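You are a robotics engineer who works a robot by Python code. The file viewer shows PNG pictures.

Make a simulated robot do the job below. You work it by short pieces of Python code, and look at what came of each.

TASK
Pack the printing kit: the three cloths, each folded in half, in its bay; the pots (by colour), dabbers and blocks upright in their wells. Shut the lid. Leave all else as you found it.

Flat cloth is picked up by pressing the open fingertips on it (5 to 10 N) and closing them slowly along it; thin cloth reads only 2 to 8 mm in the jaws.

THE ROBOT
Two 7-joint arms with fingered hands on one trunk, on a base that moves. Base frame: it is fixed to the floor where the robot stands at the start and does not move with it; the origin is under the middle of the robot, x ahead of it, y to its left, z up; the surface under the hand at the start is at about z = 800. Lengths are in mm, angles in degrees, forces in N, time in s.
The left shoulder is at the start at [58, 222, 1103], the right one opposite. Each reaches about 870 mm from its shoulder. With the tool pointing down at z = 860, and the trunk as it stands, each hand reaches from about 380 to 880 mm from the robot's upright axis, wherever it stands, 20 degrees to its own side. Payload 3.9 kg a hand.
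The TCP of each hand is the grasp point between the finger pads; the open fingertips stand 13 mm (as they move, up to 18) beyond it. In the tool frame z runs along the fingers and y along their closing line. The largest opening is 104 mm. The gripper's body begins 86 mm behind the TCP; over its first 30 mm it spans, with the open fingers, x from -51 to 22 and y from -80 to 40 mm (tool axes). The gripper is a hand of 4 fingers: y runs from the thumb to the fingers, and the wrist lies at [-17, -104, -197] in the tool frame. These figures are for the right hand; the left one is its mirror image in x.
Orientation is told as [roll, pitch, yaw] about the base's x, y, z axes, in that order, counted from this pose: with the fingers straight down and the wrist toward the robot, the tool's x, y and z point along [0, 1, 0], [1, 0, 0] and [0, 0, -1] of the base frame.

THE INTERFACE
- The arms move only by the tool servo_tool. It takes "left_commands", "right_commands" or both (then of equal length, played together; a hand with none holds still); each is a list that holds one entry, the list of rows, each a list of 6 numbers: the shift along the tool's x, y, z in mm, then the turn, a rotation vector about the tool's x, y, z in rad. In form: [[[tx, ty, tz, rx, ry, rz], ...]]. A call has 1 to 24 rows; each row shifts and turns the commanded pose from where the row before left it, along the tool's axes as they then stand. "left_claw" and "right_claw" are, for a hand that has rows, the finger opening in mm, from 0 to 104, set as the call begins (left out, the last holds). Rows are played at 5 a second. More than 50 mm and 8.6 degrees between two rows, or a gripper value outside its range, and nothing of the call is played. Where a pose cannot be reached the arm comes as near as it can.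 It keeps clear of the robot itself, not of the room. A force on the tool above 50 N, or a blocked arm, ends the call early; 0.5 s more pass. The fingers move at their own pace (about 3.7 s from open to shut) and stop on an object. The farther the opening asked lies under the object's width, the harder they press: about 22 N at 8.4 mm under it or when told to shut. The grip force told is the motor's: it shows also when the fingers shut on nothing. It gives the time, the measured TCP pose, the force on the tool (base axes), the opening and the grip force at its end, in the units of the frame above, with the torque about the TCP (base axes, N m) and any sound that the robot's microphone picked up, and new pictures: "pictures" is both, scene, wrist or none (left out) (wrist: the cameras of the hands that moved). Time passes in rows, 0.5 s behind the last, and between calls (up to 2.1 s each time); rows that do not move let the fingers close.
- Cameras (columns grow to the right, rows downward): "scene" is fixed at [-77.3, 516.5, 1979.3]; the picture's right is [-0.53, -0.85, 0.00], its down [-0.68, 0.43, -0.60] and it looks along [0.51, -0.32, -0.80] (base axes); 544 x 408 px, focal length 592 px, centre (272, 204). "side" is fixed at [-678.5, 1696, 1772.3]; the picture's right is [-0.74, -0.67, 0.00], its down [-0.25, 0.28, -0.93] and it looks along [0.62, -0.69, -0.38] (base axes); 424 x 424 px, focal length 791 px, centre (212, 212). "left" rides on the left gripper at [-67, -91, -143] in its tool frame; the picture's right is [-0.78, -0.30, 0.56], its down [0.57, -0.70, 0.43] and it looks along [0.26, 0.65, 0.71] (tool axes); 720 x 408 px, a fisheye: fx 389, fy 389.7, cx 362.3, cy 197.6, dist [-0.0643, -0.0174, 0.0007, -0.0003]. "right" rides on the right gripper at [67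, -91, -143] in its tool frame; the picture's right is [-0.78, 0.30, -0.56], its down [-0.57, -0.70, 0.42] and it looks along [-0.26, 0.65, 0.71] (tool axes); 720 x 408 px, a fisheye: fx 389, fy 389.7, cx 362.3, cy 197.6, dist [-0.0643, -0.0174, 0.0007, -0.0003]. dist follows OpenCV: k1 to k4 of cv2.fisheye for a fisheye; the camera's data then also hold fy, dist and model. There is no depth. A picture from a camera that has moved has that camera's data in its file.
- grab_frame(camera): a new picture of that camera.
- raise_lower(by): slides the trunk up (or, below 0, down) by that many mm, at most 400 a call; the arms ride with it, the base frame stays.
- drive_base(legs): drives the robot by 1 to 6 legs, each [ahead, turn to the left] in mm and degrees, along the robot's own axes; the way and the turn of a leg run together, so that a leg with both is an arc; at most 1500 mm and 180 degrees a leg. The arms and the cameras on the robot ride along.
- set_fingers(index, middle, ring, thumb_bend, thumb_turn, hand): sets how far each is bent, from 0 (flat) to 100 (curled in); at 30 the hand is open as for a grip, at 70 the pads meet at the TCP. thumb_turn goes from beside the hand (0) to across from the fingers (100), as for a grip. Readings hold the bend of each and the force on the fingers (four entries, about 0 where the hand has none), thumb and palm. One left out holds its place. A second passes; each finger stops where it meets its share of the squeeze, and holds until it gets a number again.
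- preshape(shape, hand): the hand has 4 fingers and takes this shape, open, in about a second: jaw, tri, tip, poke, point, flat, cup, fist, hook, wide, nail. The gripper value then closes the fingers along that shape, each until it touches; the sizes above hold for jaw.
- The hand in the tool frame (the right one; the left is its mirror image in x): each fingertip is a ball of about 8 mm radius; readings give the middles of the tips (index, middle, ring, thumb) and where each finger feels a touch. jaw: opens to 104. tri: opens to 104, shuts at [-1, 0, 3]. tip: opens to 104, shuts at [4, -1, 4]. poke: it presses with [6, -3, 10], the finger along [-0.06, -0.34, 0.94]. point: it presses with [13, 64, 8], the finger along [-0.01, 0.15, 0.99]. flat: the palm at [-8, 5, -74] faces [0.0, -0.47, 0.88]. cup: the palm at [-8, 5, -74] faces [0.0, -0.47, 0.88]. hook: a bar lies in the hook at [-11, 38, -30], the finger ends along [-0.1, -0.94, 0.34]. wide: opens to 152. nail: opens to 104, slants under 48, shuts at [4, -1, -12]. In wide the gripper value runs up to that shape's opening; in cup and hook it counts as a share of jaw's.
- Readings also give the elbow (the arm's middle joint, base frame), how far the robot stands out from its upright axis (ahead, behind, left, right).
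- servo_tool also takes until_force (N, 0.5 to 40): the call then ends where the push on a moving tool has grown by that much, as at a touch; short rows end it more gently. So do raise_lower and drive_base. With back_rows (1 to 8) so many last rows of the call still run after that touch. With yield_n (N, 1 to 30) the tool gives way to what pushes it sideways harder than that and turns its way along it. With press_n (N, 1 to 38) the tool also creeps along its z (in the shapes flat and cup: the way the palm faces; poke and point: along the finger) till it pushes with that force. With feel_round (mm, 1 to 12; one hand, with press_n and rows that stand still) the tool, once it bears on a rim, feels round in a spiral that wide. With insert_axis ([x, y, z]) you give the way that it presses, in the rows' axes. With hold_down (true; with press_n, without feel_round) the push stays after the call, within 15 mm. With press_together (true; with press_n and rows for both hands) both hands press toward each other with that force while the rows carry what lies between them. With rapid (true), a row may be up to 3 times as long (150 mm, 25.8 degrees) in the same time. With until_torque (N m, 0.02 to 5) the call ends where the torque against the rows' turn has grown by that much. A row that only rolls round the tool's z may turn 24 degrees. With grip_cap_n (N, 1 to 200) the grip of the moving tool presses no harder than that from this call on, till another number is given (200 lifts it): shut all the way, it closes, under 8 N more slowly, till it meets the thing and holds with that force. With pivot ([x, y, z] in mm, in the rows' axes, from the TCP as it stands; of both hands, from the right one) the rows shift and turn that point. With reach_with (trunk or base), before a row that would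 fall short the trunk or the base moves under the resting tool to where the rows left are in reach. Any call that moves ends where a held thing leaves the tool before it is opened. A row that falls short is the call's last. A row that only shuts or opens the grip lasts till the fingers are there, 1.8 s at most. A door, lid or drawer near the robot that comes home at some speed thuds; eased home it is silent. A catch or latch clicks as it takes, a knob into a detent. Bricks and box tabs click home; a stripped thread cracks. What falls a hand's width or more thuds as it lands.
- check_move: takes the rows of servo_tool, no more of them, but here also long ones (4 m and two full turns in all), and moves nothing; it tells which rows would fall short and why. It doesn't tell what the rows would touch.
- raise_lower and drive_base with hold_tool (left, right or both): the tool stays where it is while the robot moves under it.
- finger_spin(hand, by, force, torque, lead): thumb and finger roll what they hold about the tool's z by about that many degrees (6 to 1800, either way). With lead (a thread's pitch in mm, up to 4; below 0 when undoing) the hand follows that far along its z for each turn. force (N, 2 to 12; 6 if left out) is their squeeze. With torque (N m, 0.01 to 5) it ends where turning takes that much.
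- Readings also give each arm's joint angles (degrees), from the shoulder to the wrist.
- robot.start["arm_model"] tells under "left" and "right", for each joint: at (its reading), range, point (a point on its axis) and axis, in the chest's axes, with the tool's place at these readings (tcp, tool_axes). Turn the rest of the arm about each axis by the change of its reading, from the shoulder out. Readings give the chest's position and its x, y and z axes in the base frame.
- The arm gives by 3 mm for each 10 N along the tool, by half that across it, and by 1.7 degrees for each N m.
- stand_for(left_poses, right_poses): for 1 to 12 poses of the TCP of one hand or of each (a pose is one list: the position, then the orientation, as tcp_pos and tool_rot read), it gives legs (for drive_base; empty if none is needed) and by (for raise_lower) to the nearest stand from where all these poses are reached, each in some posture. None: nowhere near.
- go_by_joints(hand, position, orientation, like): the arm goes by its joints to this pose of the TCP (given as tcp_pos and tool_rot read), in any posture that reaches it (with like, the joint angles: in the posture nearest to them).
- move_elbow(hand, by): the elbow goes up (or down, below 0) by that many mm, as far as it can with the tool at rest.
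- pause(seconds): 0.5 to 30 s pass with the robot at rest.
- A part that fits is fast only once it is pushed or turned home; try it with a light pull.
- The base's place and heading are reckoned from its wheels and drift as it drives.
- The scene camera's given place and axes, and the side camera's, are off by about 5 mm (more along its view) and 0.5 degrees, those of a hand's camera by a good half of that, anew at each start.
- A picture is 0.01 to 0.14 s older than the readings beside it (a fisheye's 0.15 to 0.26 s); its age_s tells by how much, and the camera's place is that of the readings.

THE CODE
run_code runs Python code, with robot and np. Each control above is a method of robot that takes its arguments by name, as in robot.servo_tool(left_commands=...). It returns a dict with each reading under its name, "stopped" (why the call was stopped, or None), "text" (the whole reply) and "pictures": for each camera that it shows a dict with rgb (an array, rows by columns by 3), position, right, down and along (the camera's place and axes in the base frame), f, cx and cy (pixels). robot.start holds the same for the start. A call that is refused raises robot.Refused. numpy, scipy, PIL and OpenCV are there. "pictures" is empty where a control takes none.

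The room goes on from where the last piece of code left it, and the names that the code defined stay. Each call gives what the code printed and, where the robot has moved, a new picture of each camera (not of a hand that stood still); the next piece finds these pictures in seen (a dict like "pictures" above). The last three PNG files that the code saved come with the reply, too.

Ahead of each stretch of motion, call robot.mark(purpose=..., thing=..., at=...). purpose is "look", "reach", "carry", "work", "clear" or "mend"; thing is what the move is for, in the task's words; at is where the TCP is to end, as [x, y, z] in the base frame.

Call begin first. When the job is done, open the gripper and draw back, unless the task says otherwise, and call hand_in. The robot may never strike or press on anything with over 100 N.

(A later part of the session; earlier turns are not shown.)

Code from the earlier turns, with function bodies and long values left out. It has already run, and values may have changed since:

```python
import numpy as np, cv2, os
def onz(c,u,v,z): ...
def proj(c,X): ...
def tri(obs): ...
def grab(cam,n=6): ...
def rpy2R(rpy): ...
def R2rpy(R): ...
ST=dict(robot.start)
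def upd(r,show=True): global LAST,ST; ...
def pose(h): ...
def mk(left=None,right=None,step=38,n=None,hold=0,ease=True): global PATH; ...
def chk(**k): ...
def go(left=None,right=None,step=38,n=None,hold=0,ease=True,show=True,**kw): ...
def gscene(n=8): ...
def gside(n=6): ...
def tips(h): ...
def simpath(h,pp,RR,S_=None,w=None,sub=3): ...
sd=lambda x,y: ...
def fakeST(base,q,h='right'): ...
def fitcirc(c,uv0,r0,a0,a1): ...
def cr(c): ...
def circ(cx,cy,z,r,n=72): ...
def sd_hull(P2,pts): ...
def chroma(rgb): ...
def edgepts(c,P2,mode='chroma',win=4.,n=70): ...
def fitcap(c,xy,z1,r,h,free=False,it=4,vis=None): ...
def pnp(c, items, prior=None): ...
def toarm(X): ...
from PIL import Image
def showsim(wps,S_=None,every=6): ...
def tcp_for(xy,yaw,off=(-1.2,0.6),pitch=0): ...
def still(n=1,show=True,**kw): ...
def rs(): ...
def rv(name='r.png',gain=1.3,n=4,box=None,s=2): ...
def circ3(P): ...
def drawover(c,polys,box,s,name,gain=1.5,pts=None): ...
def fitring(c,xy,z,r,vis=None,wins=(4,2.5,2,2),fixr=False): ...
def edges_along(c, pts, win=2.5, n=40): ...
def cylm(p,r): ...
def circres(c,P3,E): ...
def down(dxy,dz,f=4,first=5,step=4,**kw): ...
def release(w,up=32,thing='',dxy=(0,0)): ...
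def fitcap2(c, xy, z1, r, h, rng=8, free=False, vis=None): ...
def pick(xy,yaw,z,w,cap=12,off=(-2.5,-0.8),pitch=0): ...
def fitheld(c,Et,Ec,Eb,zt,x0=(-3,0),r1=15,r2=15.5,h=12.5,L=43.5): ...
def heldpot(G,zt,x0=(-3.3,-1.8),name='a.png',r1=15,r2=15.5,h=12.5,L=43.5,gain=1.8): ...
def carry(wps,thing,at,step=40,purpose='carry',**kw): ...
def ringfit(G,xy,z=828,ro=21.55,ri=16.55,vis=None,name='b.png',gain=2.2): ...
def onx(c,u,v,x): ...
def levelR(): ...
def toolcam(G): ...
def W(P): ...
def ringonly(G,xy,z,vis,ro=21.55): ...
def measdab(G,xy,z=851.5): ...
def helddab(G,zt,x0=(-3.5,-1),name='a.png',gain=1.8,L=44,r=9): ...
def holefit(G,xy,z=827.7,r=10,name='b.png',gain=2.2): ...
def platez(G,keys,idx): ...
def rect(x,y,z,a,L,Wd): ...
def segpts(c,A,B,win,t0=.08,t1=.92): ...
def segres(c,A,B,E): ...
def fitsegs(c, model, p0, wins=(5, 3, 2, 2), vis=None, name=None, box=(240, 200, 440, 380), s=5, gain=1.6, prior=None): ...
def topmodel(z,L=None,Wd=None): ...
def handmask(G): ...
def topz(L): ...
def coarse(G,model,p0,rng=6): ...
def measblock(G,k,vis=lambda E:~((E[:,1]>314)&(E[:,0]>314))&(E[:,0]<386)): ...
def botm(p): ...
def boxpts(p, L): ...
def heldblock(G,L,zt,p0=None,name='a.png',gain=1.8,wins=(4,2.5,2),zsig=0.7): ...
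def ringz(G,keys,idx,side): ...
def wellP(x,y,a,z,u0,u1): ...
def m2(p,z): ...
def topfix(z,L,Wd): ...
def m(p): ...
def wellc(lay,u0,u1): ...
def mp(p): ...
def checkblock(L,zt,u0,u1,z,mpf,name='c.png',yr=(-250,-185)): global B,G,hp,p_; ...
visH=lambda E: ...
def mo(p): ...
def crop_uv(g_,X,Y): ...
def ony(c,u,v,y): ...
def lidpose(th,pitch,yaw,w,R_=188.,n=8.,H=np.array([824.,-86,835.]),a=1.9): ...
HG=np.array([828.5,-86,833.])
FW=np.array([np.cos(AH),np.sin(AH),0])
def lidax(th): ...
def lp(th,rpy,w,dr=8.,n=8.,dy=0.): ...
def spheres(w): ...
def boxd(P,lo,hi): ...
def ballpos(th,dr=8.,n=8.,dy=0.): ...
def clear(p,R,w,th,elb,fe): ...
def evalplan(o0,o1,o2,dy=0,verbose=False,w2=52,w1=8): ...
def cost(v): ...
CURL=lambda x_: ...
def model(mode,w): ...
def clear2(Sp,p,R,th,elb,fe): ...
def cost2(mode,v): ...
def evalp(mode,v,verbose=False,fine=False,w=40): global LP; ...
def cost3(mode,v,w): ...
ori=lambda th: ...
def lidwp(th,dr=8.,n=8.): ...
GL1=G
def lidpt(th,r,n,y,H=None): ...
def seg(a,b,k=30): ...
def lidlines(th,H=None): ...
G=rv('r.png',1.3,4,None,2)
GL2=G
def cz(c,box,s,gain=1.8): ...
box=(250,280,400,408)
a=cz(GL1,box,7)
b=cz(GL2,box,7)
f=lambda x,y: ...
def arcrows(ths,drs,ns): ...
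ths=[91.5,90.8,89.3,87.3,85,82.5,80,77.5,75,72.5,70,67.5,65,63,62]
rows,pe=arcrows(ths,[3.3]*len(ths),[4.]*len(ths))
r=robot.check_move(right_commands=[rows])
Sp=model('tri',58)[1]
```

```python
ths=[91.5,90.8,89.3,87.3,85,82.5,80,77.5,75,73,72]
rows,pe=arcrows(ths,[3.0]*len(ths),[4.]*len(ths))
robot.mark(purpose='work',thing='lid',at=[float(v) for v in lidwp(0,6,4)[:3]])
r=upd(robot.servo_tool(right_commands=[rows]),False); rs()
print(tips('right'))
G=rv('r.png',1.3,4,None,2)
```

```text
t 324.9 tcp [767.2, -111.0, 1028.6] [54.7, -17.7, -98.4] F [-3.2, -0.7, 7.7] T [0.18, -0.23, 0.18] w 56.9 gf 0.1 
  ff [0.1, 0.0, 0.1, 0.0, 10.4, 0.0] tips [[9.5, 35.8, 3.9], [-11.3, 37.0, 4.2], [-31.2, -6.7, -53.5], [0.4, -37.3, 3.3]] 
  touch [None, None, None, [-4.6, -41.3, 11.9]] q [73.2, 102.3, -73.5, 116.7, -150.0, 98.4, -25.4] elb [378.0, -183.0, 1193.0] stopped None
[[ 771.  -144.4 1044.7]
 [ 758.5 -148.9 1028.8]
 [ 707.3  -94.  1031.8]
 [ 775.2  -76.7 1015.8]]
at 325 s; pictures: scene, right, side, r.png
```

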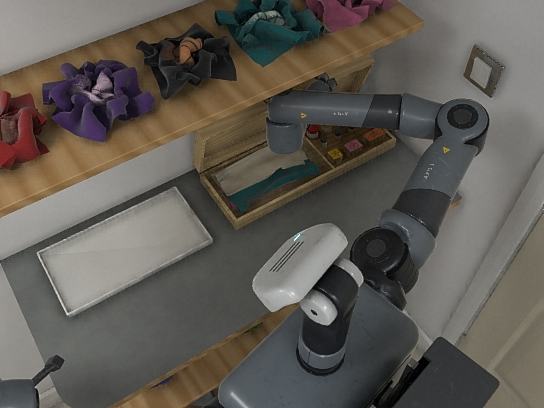

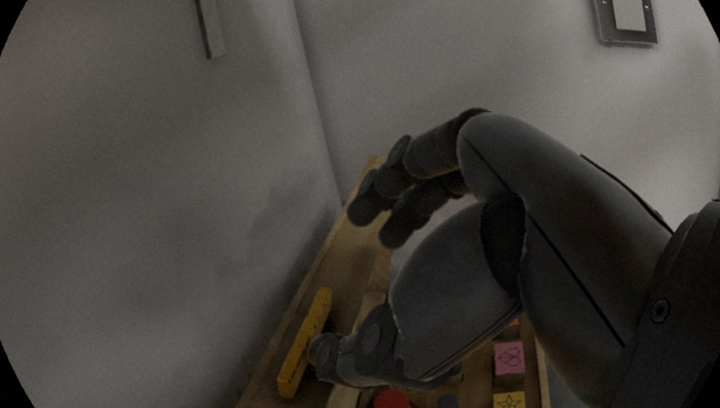

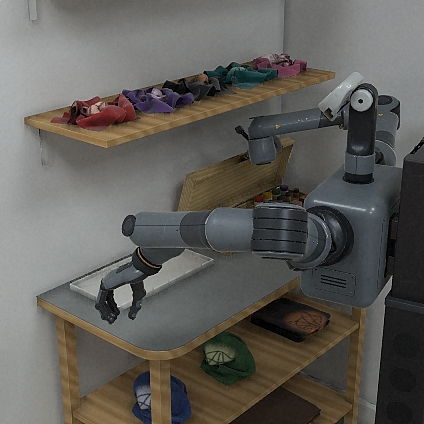

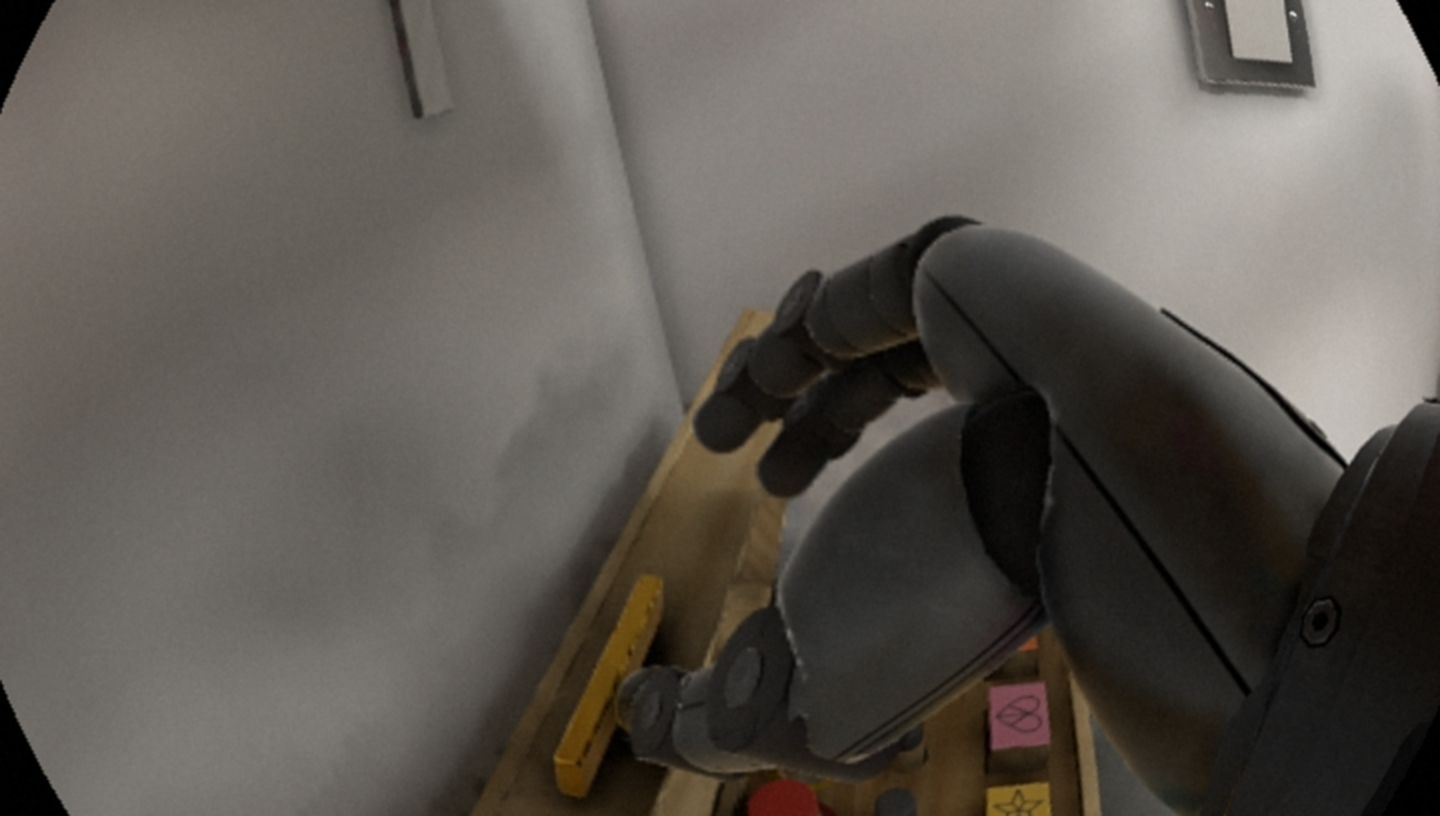

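```python
from scipy.spatial.transform import Rotation as Rot
def arcrows2(start,ths,drs,ns):
    w=lidwp(*start); p=np.array(w[:3]); R=rpy2R(w[3:]); rows=[]
    for th,dr,n in zip(ths,drs,ns):
        w=lidwp(th,dr,n); R2=rpy2R(w[3:]); p2=np.array(w[:3])
        rows.append([float(v) for v in np.r_[R.T@(p2-p),Rot.from_matrix(R.T@R2).as_rotvec()]]); p,R=p2,R2
    return rows,p
def lidstate():
    b=tips('right')[3]; v=b-HG; print('ball',np.round(b,1),'r',round(np.hypot(v@FW,v[2]),1),'ang',round(np.degrees(np.arctan2(v[2],-(v@FW))),1))
lidstate()
ths=[71,69,66,63,60,57,54,51,48,46,45]
drs=np.interp(ths,[45,69,71],[7.0,5.5,5.0])
rows,pe=arcrows2((72,3.0,4.),ths,drs,[4.]*len(ths))
r=upd(robot.servo_tool(right_commands=[rows]),False); rs(); lidstate()
G=rv('r.png',1.3,4,None,2)
```

```text
ball [ 775.2  -76.7 1015.8] r 190.3 ang 73.8
t 327.4 tcp [687.4, -113.3, 984.0] [52.6, -16.6, -101.8] F [-5.0, -0.2, 2.8] T [0.04, -0.2, 0.26] w 58.3 gf 0.0 
  ff [0.0, 0.0, 0.0, 0.1, 6.8, 0.1] tips [[9.5, 35.8, 3.9], [-11.3, 37.0, 4.2], [-31.2, -6.7, -53.5], [0.0, -39.3, 3.1]] 
  touch [None, None, None, [4.8, -41.3, 8.2]] q [68.6, 108.2, -75.1, 129.8, -147.1, 104.7, -15.2] elb [350.9, -192.7, 1198.1] stopped None
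ball [697.4 -77.5 971. ] r 190.1 ang 46.5
at 327 s; pictures: scene, right, side, r.png
```

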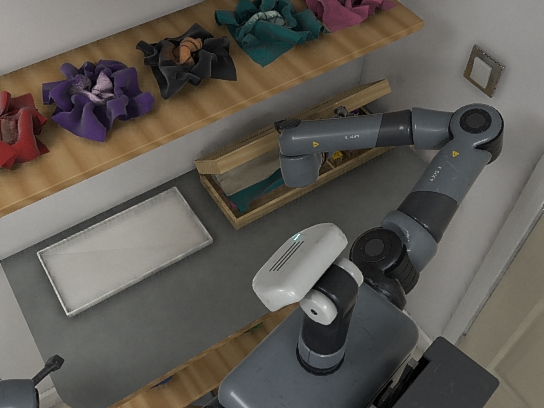

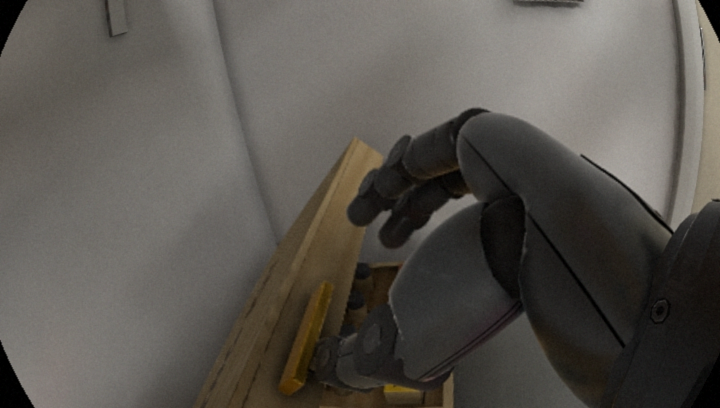

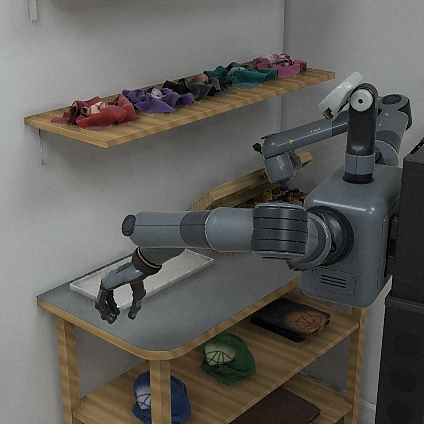

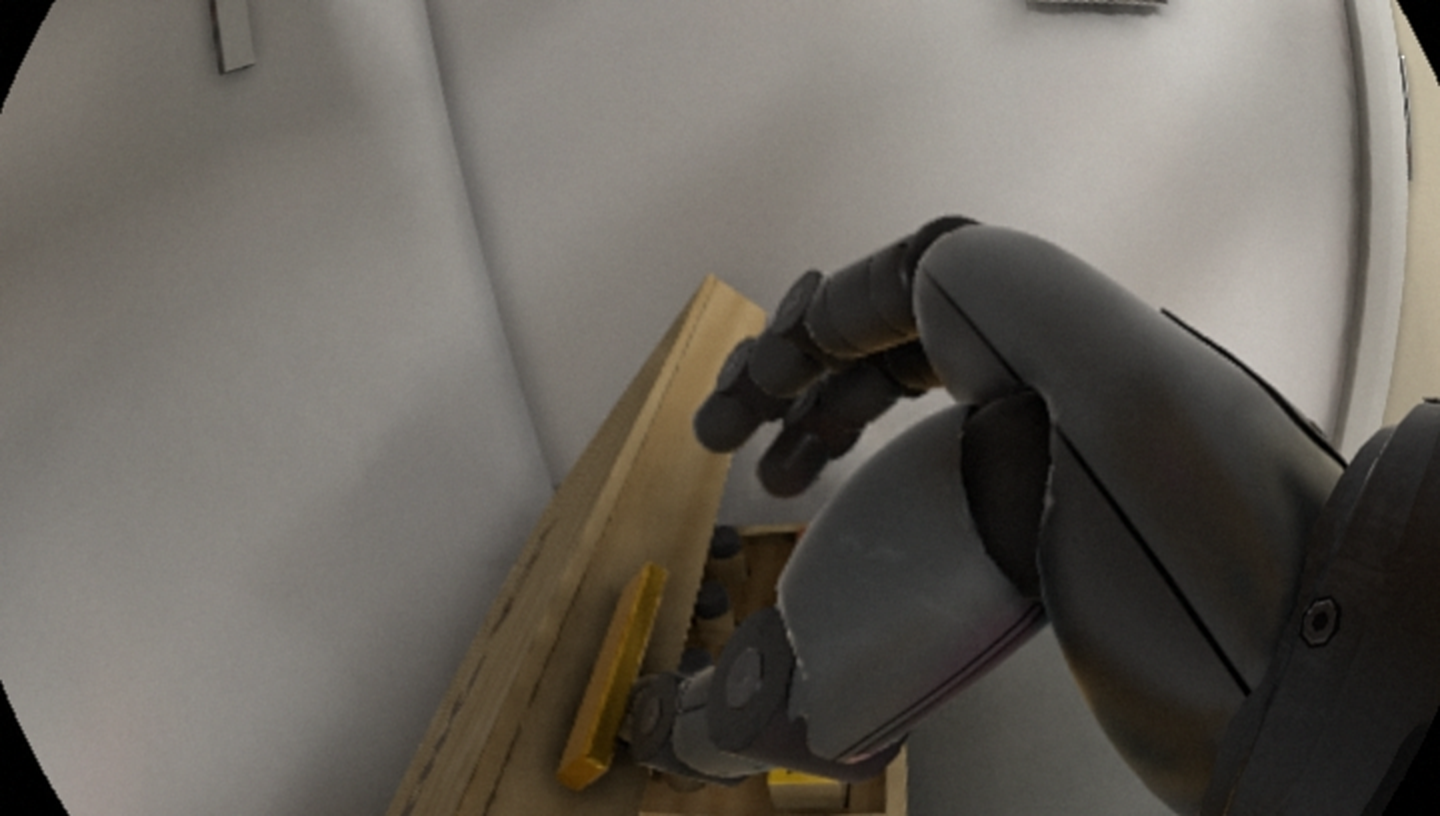

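```python
ths=[44,42,39,36,33,30,27,24,21,18,15,13,12]
drs=np.interp(ths,[12,45],[7.8,7.3])
rows,pe=arcrows2((45,7.0,4.),ths,drs,[4.]*len(ths))
r=robot.check_move(right_commands=[rows]); t=[x for x in r['text'].split('\n') if 'fingertips' not in x]; print(t)
for th in (30,12,0,-3):
    print(th,clear2(Sp,np.array(lidwp(th,7.8,4)[:3]),rpy2R(ori(th)),max(th,0),np.array([350,-190,1190.]),np.array([560,-100,1100.])))
if 'every row is in reach' in r['text']:
    r=upd(robot.servo_tool(right_commands=[rows]),False); rs(); lidstate()
    G=rv('r.png',1.3,4,None,2)
```

```text
['every row is in reach']
30 {'lid': (8.4, 0), 'tab': (1.0, 0), 'box': (96.9, 0), 'wall': (201.1, 0), 'shelf': (95.2, 24), 'table': (126.9, 0), 'rwall': (118.0, 20)}
12 {'lid': (7.0, 0), 'tab': (-2.4, 0), 'box': (43.4, 0), 'wall': (223.5, 0), 'shelf': (95.2, 24), 'table': (71.8, 9), 'rwall': (118.0, 20)}
0 {'lid': (5.6, 0), 'tab': (-4.7, 0), 'box': (10.8, 0), 'wall': (228.6, 0), 'shelf': (95.2, 24), 'table': (29.6, 9), 'rwall': (118.0, 20)}
-3 {'lid': (5.5, 0), 'tab': (1.4, 1), 'box': (6.7, 0), 'wall': (228.5, 0), 'shelf': (95.2, 24), 'table': (19.7, 9), 'rwall': (118.0, 20)}
t 330.5 tcp [631.5, -117.2, 884.8] [52.2, -11.1, -102.2] F [-7.3, 0.5, -0.9] T [-0.08, -0.15, 0.39] w 58.3 gf 0.1 
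  ff [0.0, 0.0, 0.0, 0.0, 6.9, 0.0] tips [[9.5, 35.8, 3.9], [-11.3, 37.0, 4.2], [-31.2, -6.7, -53.5], [-1.2, -37.5, 2.7]] 
  touch [None, None, None, [4.8, -42.1, 3.9]] q [57.5, 106.2, -81.6, 135.1, -152.4, 101.8, 4.1] elb [356.9, -195.0, 1180.9] stopped None
ball [640.5 -82.  875. ] r 192.4 ang 12.6
at 330 s; pictures: scene, right, side, r.png
```

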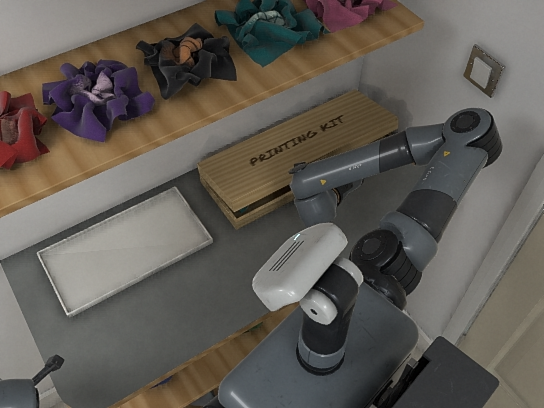

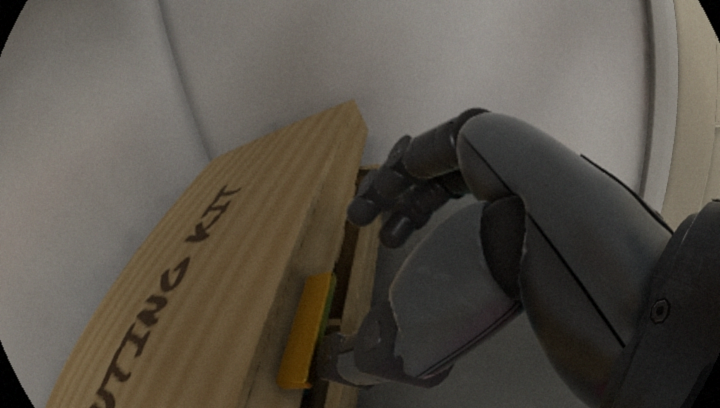

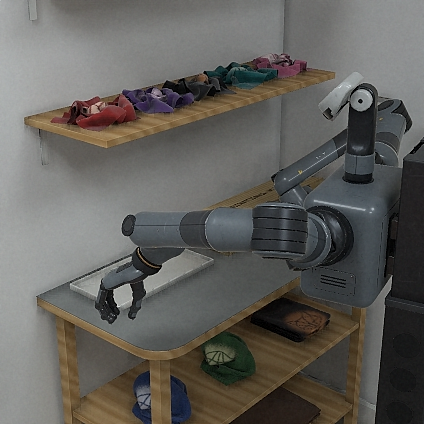

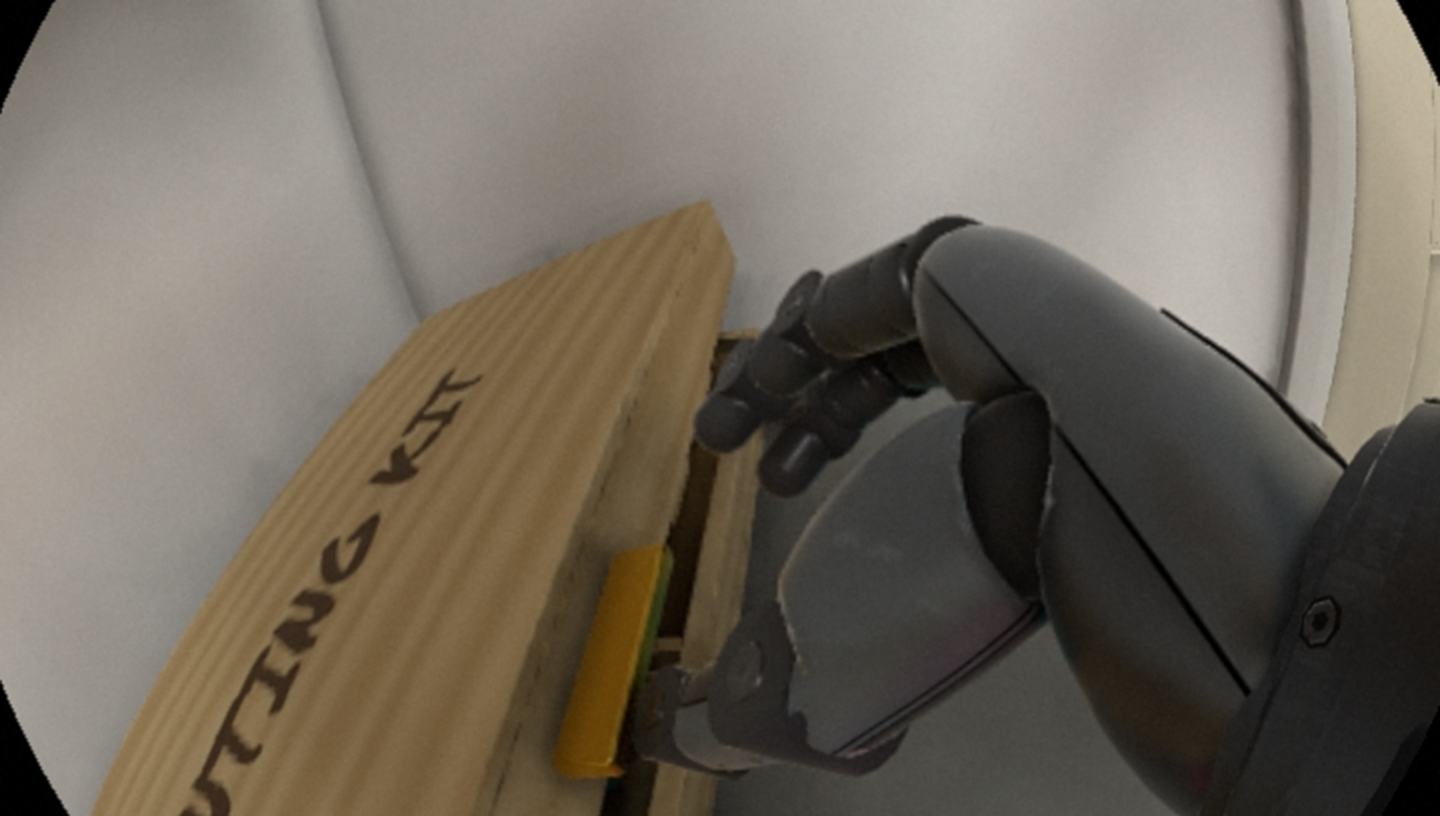

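```python
ths=[11.2,9.8,8.2,6.6,5.1,3.8,2.7,1.7,0.8,0,-0.8,-1.6,-2.2]
drs=np.interp(ths,[-2.2,0,9.8,11.2],[10.3,9.8,9.2,8.8])
rows,pe=arcrows2((12,7.8,4.),ths,drs,[4.]*len(ths))
r=robot.check_move(right_commands=[rows]); t=[x for x in r['text'].split('\n') if 'fingertips' not in x]; print(t)
if 'every row is in reach' in r['text']:
    r=upd(robot.servo_tool(right_commands=[rows]),False); rs(); lidstate()
    G=rv('r.png',1.3,4,None,2)
    S=gscene(4); Image.fromarray(S['rgb'].astype(np.uint8)).crop((180,70,420,250)).resize((1200,900),Image.LANCZOS).save('s.png')
```

```text
['every row is in reach']
t 333.6 tcp [627.1, -118.3, 837.1] [52.1, -8.9, -102.9] F [-1.3, -0.5, -0.8] T [-0.07, -0.15, 0.13] w 56.9 gf 0.1 
  ff [0.0, 0.1, 0.0, 0.0, 0.6, 0.0] tips [[9.5, 35.8, 3.9], [-11.3, 37.0, 4.2], [-31.2, -6.7, -53.5], [-0.3, -37.5, 3.5]] 
  touch [None, None, None, [4.1, -42.1, 13.9]] q [52.7, 100.5, -83.9, 131.3, -155.6, 100.6, 10.7] elb [376.0, -191.8, 1159.2] stopped None
ball [637.8 -83.1 828.9] r 190.5 ang -1.2
at 334 s; pictures: scene, right, side, r.png, s.png
```

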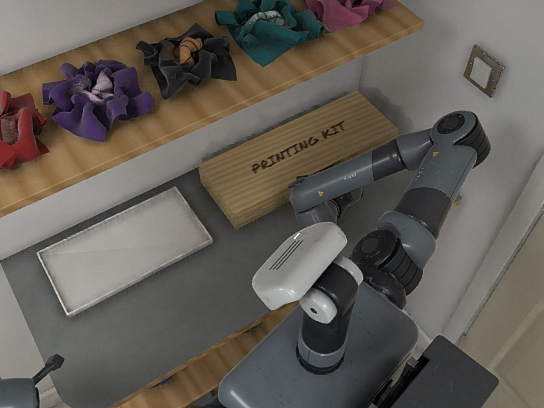

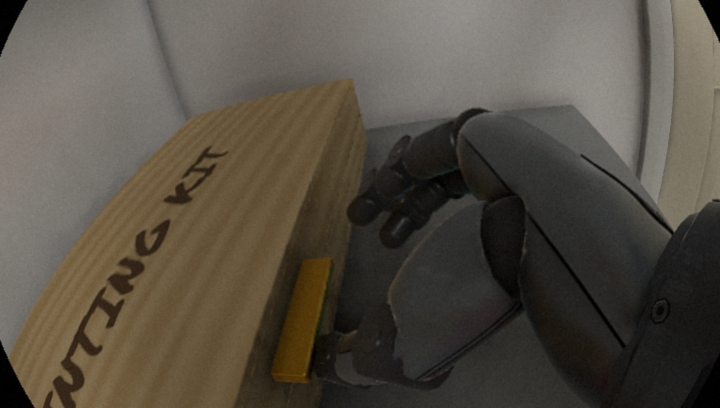

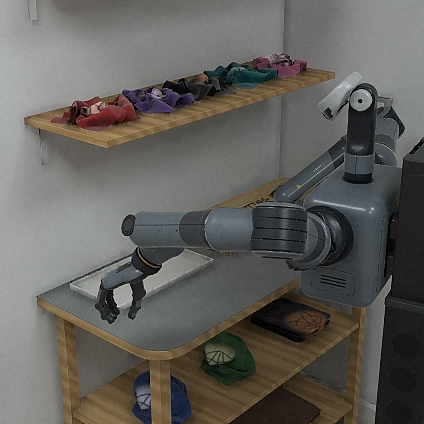

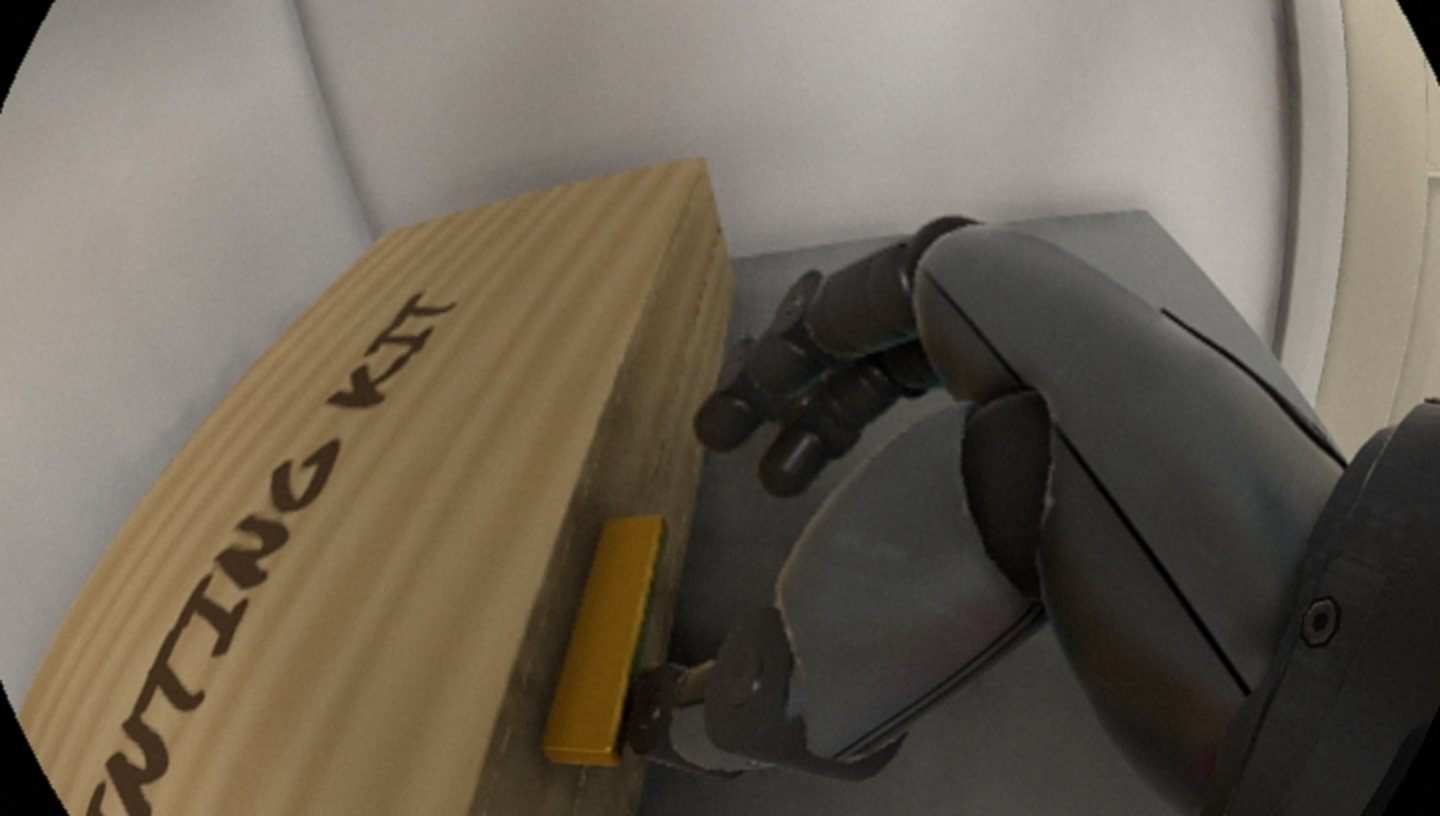

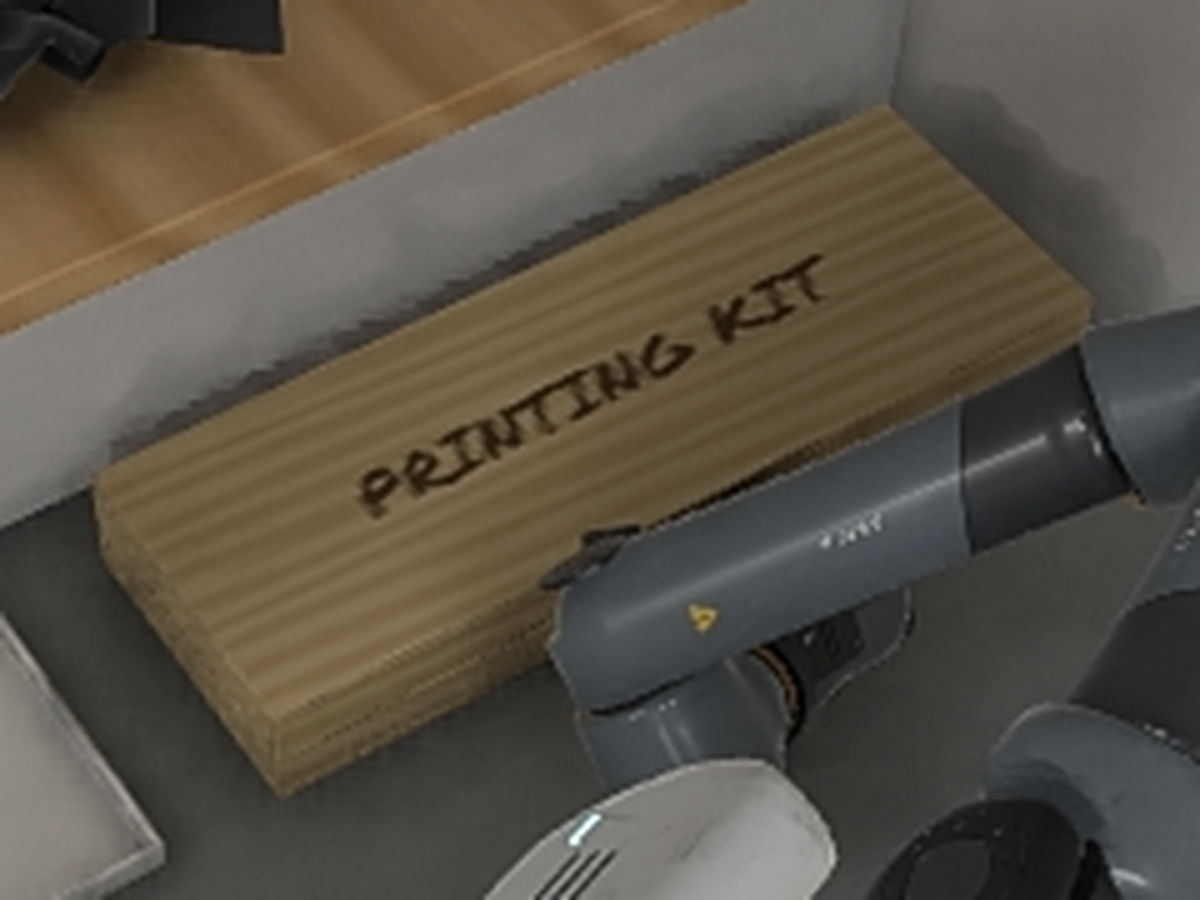

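```python
o=[52.,-9.,-103.]
for wps in ([[603,-119,838]+o,[575,-121,875]+o,[555,-124,925]+o],[[603,-119,838]+o,[575,-121,875,45,-8,-100],[550,-124,920,38,-6,-96]]):
    ok=chk(right=wps,step=22)
    s=simpath('right',*PATH['right'])
    print(len(s),'elbow min y',round(min(x[3][3][1] for x in s)),'max z',round(max(x[3][3][2] for x in s)),'max x',round(max(x[3][3][0] for x in s)),'fe max z',round(max(x[4][2] for x in s)),'q end',np.round(s[-1][0]))
    print(np.round(PATH['right'][0],1))
print(rpy2R(o).round(2))
```

```text
check: ['right hand would fall short: row 7, 8 (row 7: joint 2, 4 at its end (1 is at the shoulder); short by 4.0 mm and 0.0 degrees; the last pose is in reach with the trunk moved by 50.0 mm; with reach_with the robot looks for a place from which the rows are in reach)']
8 elbow min y -200 max z 1314 max x 373 fe max z 1035 q end [ -19.  143.   -7.  142. -126.   85.   28.]
[[ 627.1 -118.3  837.1]
 [ 619.3 -118.5  837.2]
 [ 604.6 -118.9  837.9]
 [ 590.4 -119.7  847.2]
 [ 579.  -120.6  867.2]
 [ 569.7 -121.6  885.2]
 [ 561.7 -122.7  903.6]
 [ 556.9 -123.6  918.1]
 [ 555.  -124.   925. ]]
check: ['right hand would fall short: row 7, 8 (row 7: joint 2, 4 at its end (1 is at the shoulder); short by 12.0 mm and 2.0 degrees; the last pose is in reach with the trunk moved by 50.0 mm; with reach_with the robot looks for a place from which the rows are in reach)']
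8 elbow min y -199 max z 1328 max x 373 fe max z 1085 q end [   7.  143.  -28.  142. -118.   70.    2.]
[[ 627.1 -118.3  837.1]
 [ 619.4 -118.5  837.2]
 [ 605.  -118.9  837.8]
 [ 591.2 -119.7  846.6]
 [ 580.1 -120.5  866.1]
 [ 569.6 -121.5  883.6]
 [ 559.8 -122.6  900.6]
 [ 553.  -123.6  913.7]
 [ 550.  -124.   920. ]]
[[ 0.6 -0.2  0.8]
 [-0.  -1.  -0.3]
 [ 0.8  0.2 -0.6]]
at 334 s; pictures: scene, side
```

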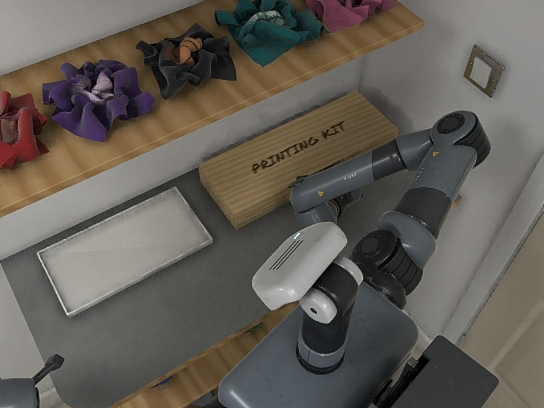

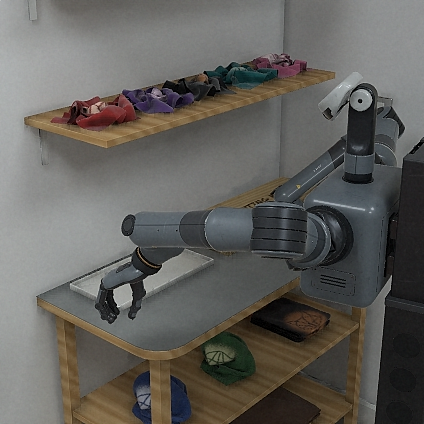

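```python
from scipy.spatial.transform import Rotation as Rot
Rc=rpy2R(o)
Sp104=model('tri',104)[1]
for ang,pe in [(20,[548,-135,880]),(25,[540,-130,885]),(15,[560,-160,895]),(25,[545,-150,900]),(30,[535,-135,895])]:
    Re=Rot.from_rotvec([0,np.radians(ang),0]).as_matrix()@Rc
    Rm=Rot.from_rotvec([0,np.radians(ang*0.2),0]).as_matrix()@Rc
    wps=[[603,-120,839]+[float(v) for v in R2rpy(Rm)],pe+[float(v) for v in R2rpy(Re)]]
    print(ang,pe,np.round(R2rpy(Re)),'z axis',Re[:,2].round(2))
    ok=chk(right=wps,step=20)
    s=simpath('right',*PATH['right'])
    print('  ',len(s),'elbow min y',round(min(x[3][3][1] for x in s)),'max z',round(max(x[3][3][2] for x in s)),'max x',round(max(x[3][3][0] for x in s)),'fe max z',round(max(x[4][2] for x in s)),'q end',np.round(s[-1][0]))
    print('  ',[ (min((v[0],k) for k,v in clear2(Sp104,P,Rr if isinstance(Rr,np.ndarray) else Rr.as_matrix(),0,x[3][3],x[4]).items())) for P,Rr,x in zip(PATH['right'][0][1:],PATH['right'][1][1:],s)])
```

```text
20 [548, -135, 880] [ 32. -13. -99.] z axis [ 0.5 -0.3 -0.8]
check: ['every row is in reach']
   6 elbow min y -200 max z 1245 max x 371 fe max z 1047 q end [  25.  123.  -48.  142. -131.   92.   -7.]
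   [(9.8, 'tab'), (22.1, 'tab'), (30.7, 'table'), (43.0, 'table'), (55.5, 'table'), (62.2, 'table')]
25 [540, -130, 885] [ 27. -14. -98.] z axis [ 0.4 -0.3 -0.9]
check: ['every row is in reach']
   8 elbow min y -200 max z 1247 max x 372 fe max z 1059 q end [  28.  124.  -49.  142. -126.   93.  -13.]
   [(8.6, 'tab'), (16.3, 'tab'), (25.5, 'table'), (31.3, 'table'), (40.0, 'table'), (51.4, 'table'), (61.5, 'table'), (66.7, 'table')]
15 [560, -160, 895] [  37.  -12. -100.] z axis [ 0.6 -0.3 -0.8]
check: ['every row is in reach']
   7 elbow min y -200 max z 1257 max x 372 fe max z 1057 q end [  34.  128.  -59.  142. -135.   87.   -6.]
   [(8.8, 'tab'), (17.0, 'tab'), (27.7, 'table'), (38.5, 'table'), (52.3, 'tab'), (62.2, 'tab'), (67.1, 'tab')]
25 [545, -150, 900] [ 27. -14. -98.] z axis [ 0.4 -0.3 -0.9]
check: ['every row is in reach']
   8 elbow min y -200 max z 1248 max x 372 fe max z 1078 q end [  48.  128.  -67.  142. -128.   91.  -19.]
   [(8.7, 'tab'), (16.4, 'tab'), (26.0, 'table'), (33.7, 'table'), (45.5, 'table'), (60.9, 'table'), (74.6, 'table'), (81.7, 'table')]
30 [535, -135, 895] [ 22. -14. -97.] z axis [ 0.3 -0.3 -0.9]
check: ['every row is in reach']
   9 elbow min y -200 max z 1238 max x 373 fe max z 1078 q end [  50.  125.  -68.  142. -125.   96.  -23.]
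   [(7.9, 'lid'), (14.5, 'tab'), (24.3, 'table'), (29.2, 'table'), (36.8, 'table'), (47.1, 'table'), (59.7, 'table'), (70.7, 'table'), (76.2, 'table')]
at 334 s; pictures: scene, side
```

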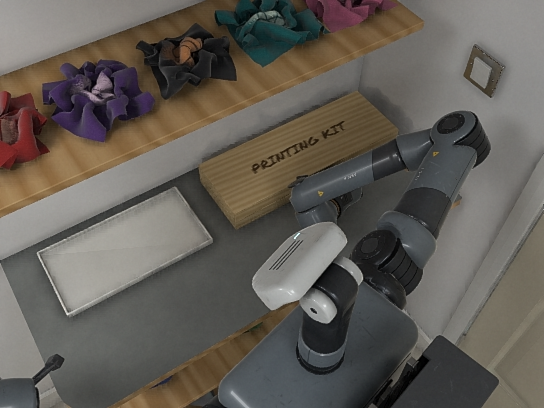

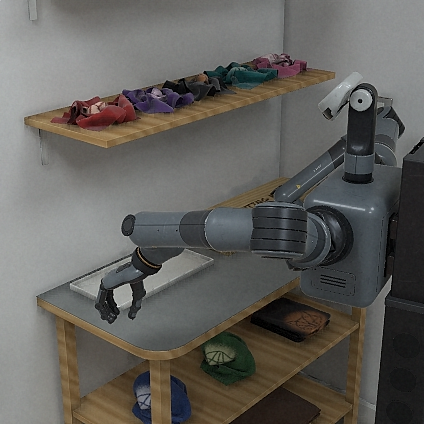

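```python
best=None
for ang,pe in [(32,[545,-160,895]),(35,[545,-170,900]),(38,[540,-175,905])]:
    Re=Rot.from_rotvec([0,np.radians(ang),0]).as_matrix()@Rc
    Rm=Rot.from_rotvec([0,np.radians(ang*0.18),0]).as_matrix()@Rc
    wps=[[603,-122,839]+[float(v) for v in R2rpy(Rm)],pe+[float(v) for v in R2rpy(Re)]]
    ok=chk(right=wps,step=22)
    s=simpath('right',*PATH['right'])
    cl=[ (min((v[0],k) for k,v in clear2(Sp104,P,Rr if isinstance(Rr,np.ndarray) else Rr.as_matrix(),0,x[3][3],x[4]).items())) for P,Rr,x in zip(PATH['right'][0][1:],PATH['right'][1][1:],s)]
    q4=max(x[0][3] for x in s)
    print(ang,pe,len(s),'q4max',round(q4),'elbow min y',round(min(x[3][3][1] for x in s)),'max z',round(max(x[3][3][2] for x in s)),'q end',np.round(s[-1][0]),cl)
    if ok and q4<140 and min(c[0] for c in cl)>4 and best is None: best=(wps,pe)
if best:
    robot.mark(purpose='clear',thing='lid',at=[float(v) for v in best[1]])
    go(right=best[0],step=22,hold=1,show=False,right_claw=104); rs()
    G=rv('r.png',1.5,4,None,2)
    S=gscene(4); Image.fromarray(S['rgb'].astype(np.uint8)).resize((1088,816),Image.LANCZOS).save('s.png')
```

```text
check: ['every row is in reach']
32 [545, -160, 895] 9 q4max 139 elbow min y -200 max z 1233 q end [  59.  127.  -79.  138. -127.   93.  -30.] [(8.4, 'tab'), (15.7, 'tab'), (24.9, 'table'), (30.0, 'table'), (37.6, 'table'), (47.6, 'table'), (60.0, 'table'), (70.7, 'table'), (76.0, 'table')]
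check: ['every row is in reach']
35 [545, -170, 900] 10 q4max 139 elbow min y -200 max z 1236 q end [  60.  128.  -78.  137. -125.   93.  -35.] [(8.0, 'lid'), (14.3, 'tab'), (24.0, 'tab'), (28.0, 'table'), (34.2, 'table'), (42.5, 'table'), (52.9, 'table'), (65.2, 'table'), (75.6, 'table'), (80.8, 'table')]
check: ['every row is in reach']
38 [540, -175, 905] 11 q4max 138 elbow min y -200 max z 1238 q end [  60.  129.  -78.  136. -123.   93.  -39.] [(7.3, 'lid'), (13.0, 'tab'), (22.0, 'tab'), (26.5, 'table'), (31.6, 'table'), (38.6, 'table'), (47.5, 'table'), (58.0, 'table'), (70.3, 'table'), (80.5, 'table'), (85.6, 'table')]
t 335.7 tcp [545.0, -159.9, 894.8] [20.2, -14.5, -96.3] F [-0.6, -0.3, -0.4] T [0.0, -0.1, 0.09] w 97.3 gf 0.1 
  ff [0.1, 0.1, 0.0, 0.0, 0.1, 0.0] tips [[12.2, 59.0, 2.8], [-10.5, 59.5, 3.6], [-31.2, -6.7, -53.5], [-0.3, -60.6, 0.6]] 
  touch None q [63.8, 126.9, -82.8, 138.9, -128.8, 93.9, -29.9] elb [262.9, -197.9, 1228.9] stopped None
at 342 s; pictures: scene, right, side, r.png, s.png
```

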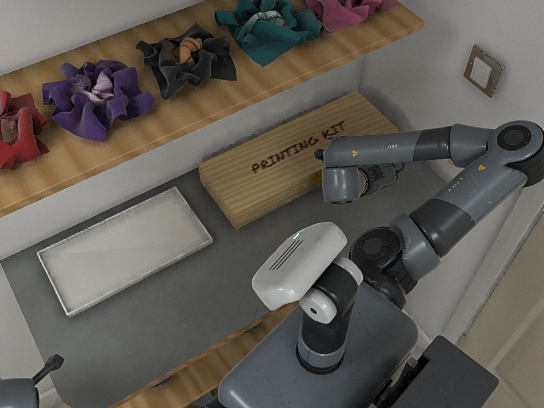

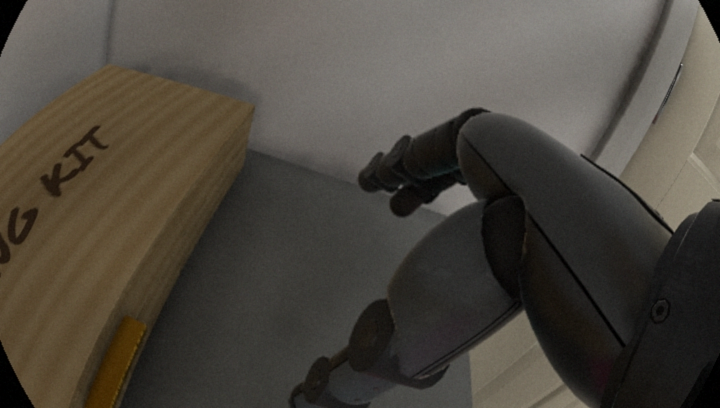

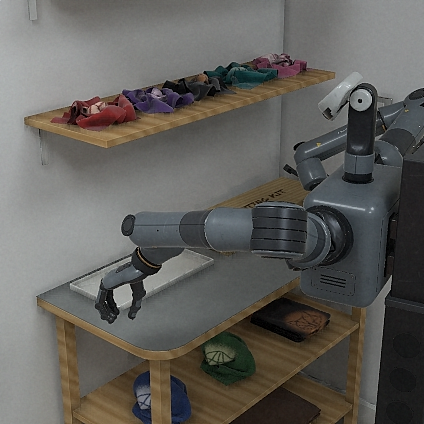

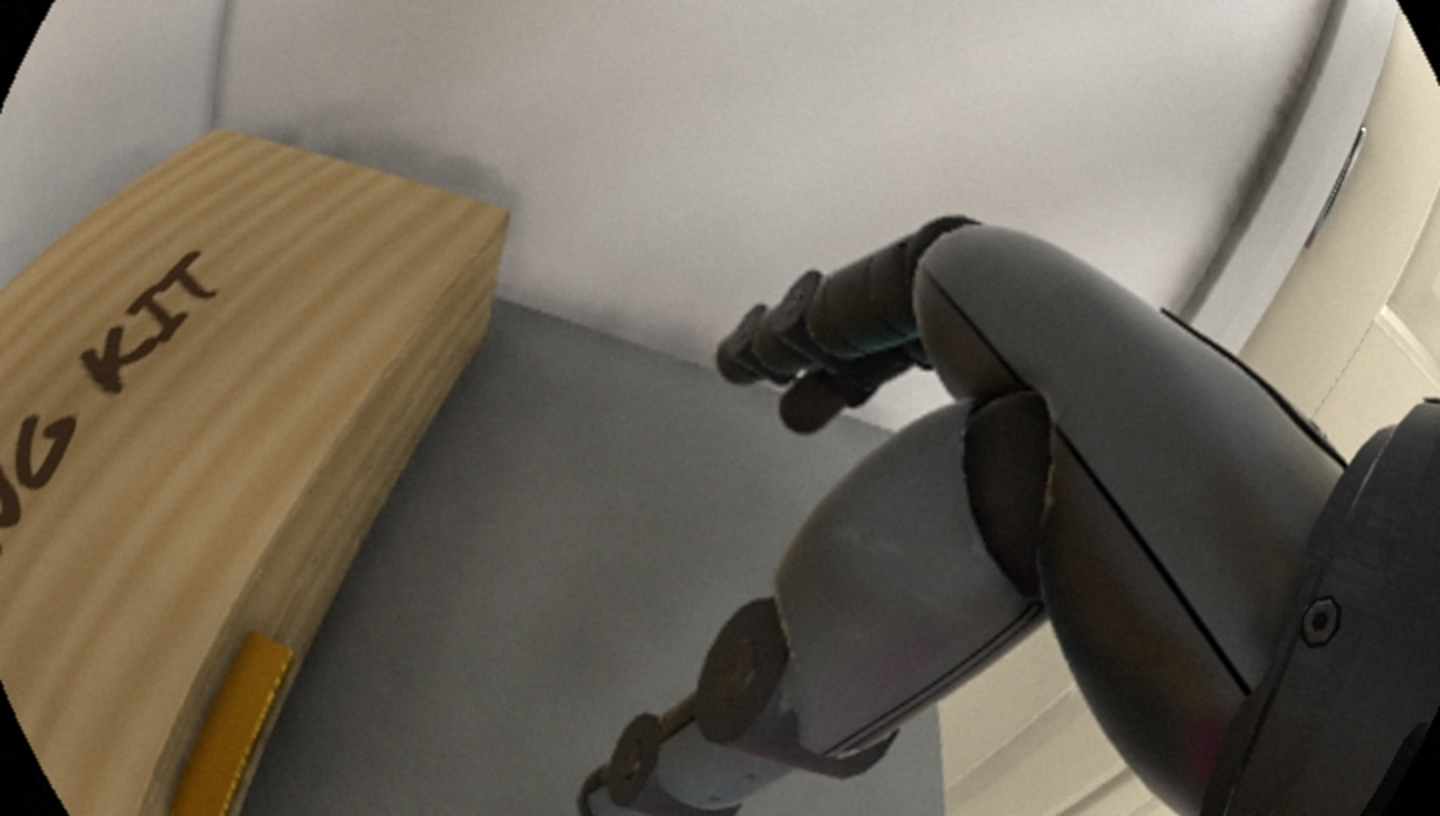

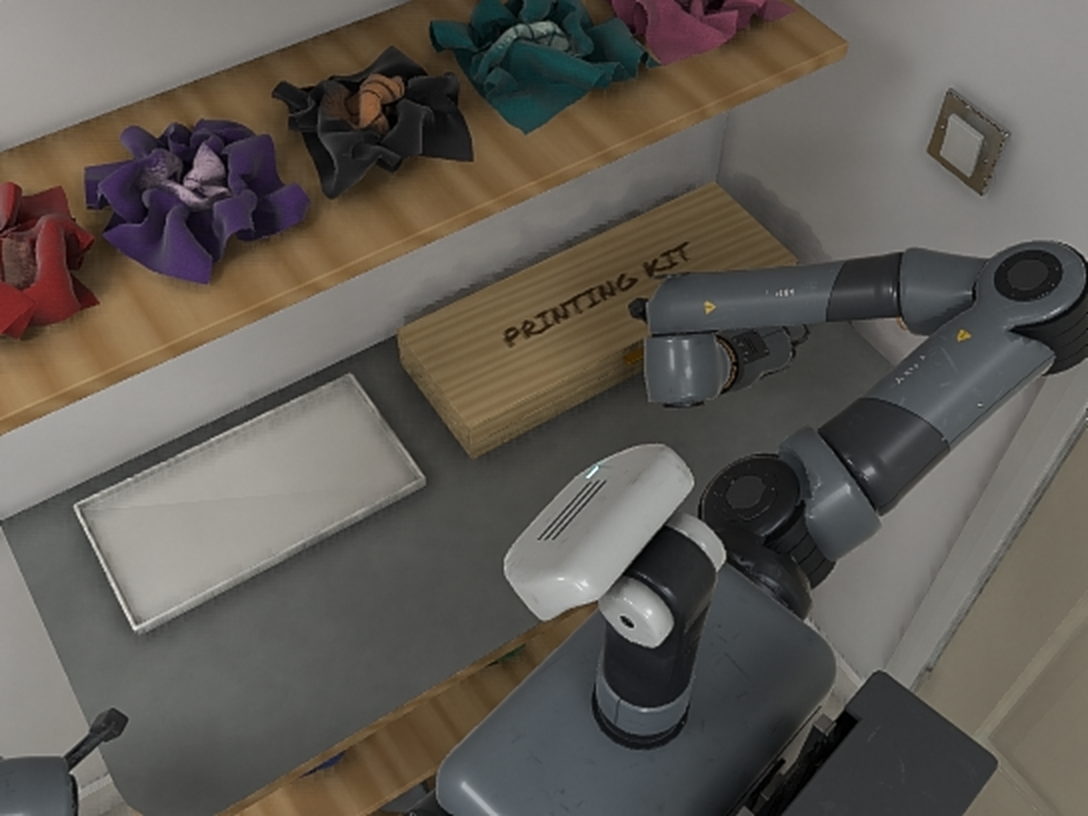

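```python
S=gscene(8); D=gside(8)
s0=robot.start['pictures']['scene']['rgb']; d0=robot.start['pictures']['side']['rgb']
a=np.hstack([s0,S['rgb']]).astype(np.uint8); Image.fromarray(a).resize((int(a.shape[1]*1.6),int(a.shape[0]*1.6)),Image.LANCZOS).save('cmp_scene.png')
b=np.hstack([d0,D['rgb']]).astype(np.uint8); Image.fromarray(b).resize((b.shape[1]*2,b.shape[0]*2),Image.LANCZOS).save('cmp_side.png')
G=cr(grab('right',8))
i1=Image.fromarray(np.clip(S['rgb']*1.7,0,255).astype(np.uint8)).crop((190,150,330,240)).resize((840,540),Image.LANCZOS)
i2=Image.fromarray(np.clip(G['rgb']*2.2,0,255).astype(np.uint8)).crop((120,85,280,265)).resize((480,540),Image.LANCZOS)
o_=Image.new('RGB',(1320,540)); o_.paste(i1,(0,0)); o_.paste(i2,(840,0)); o_.save('seam.png')
print(ST['left_tcp_pos'],ST['left_grip_width'],ST['left_wrist_force'],ST['right_tcp_pos'],ST['right_grip_width'])
```

```text
[446.2, 716.4, 927.8] 21.8 [0.3, 0.3, -0.1] [545.0, -159.9, 894.8] 97.3
at 359 s; pictures: cmp_scene.png, cmp_side.png, seam.png
```

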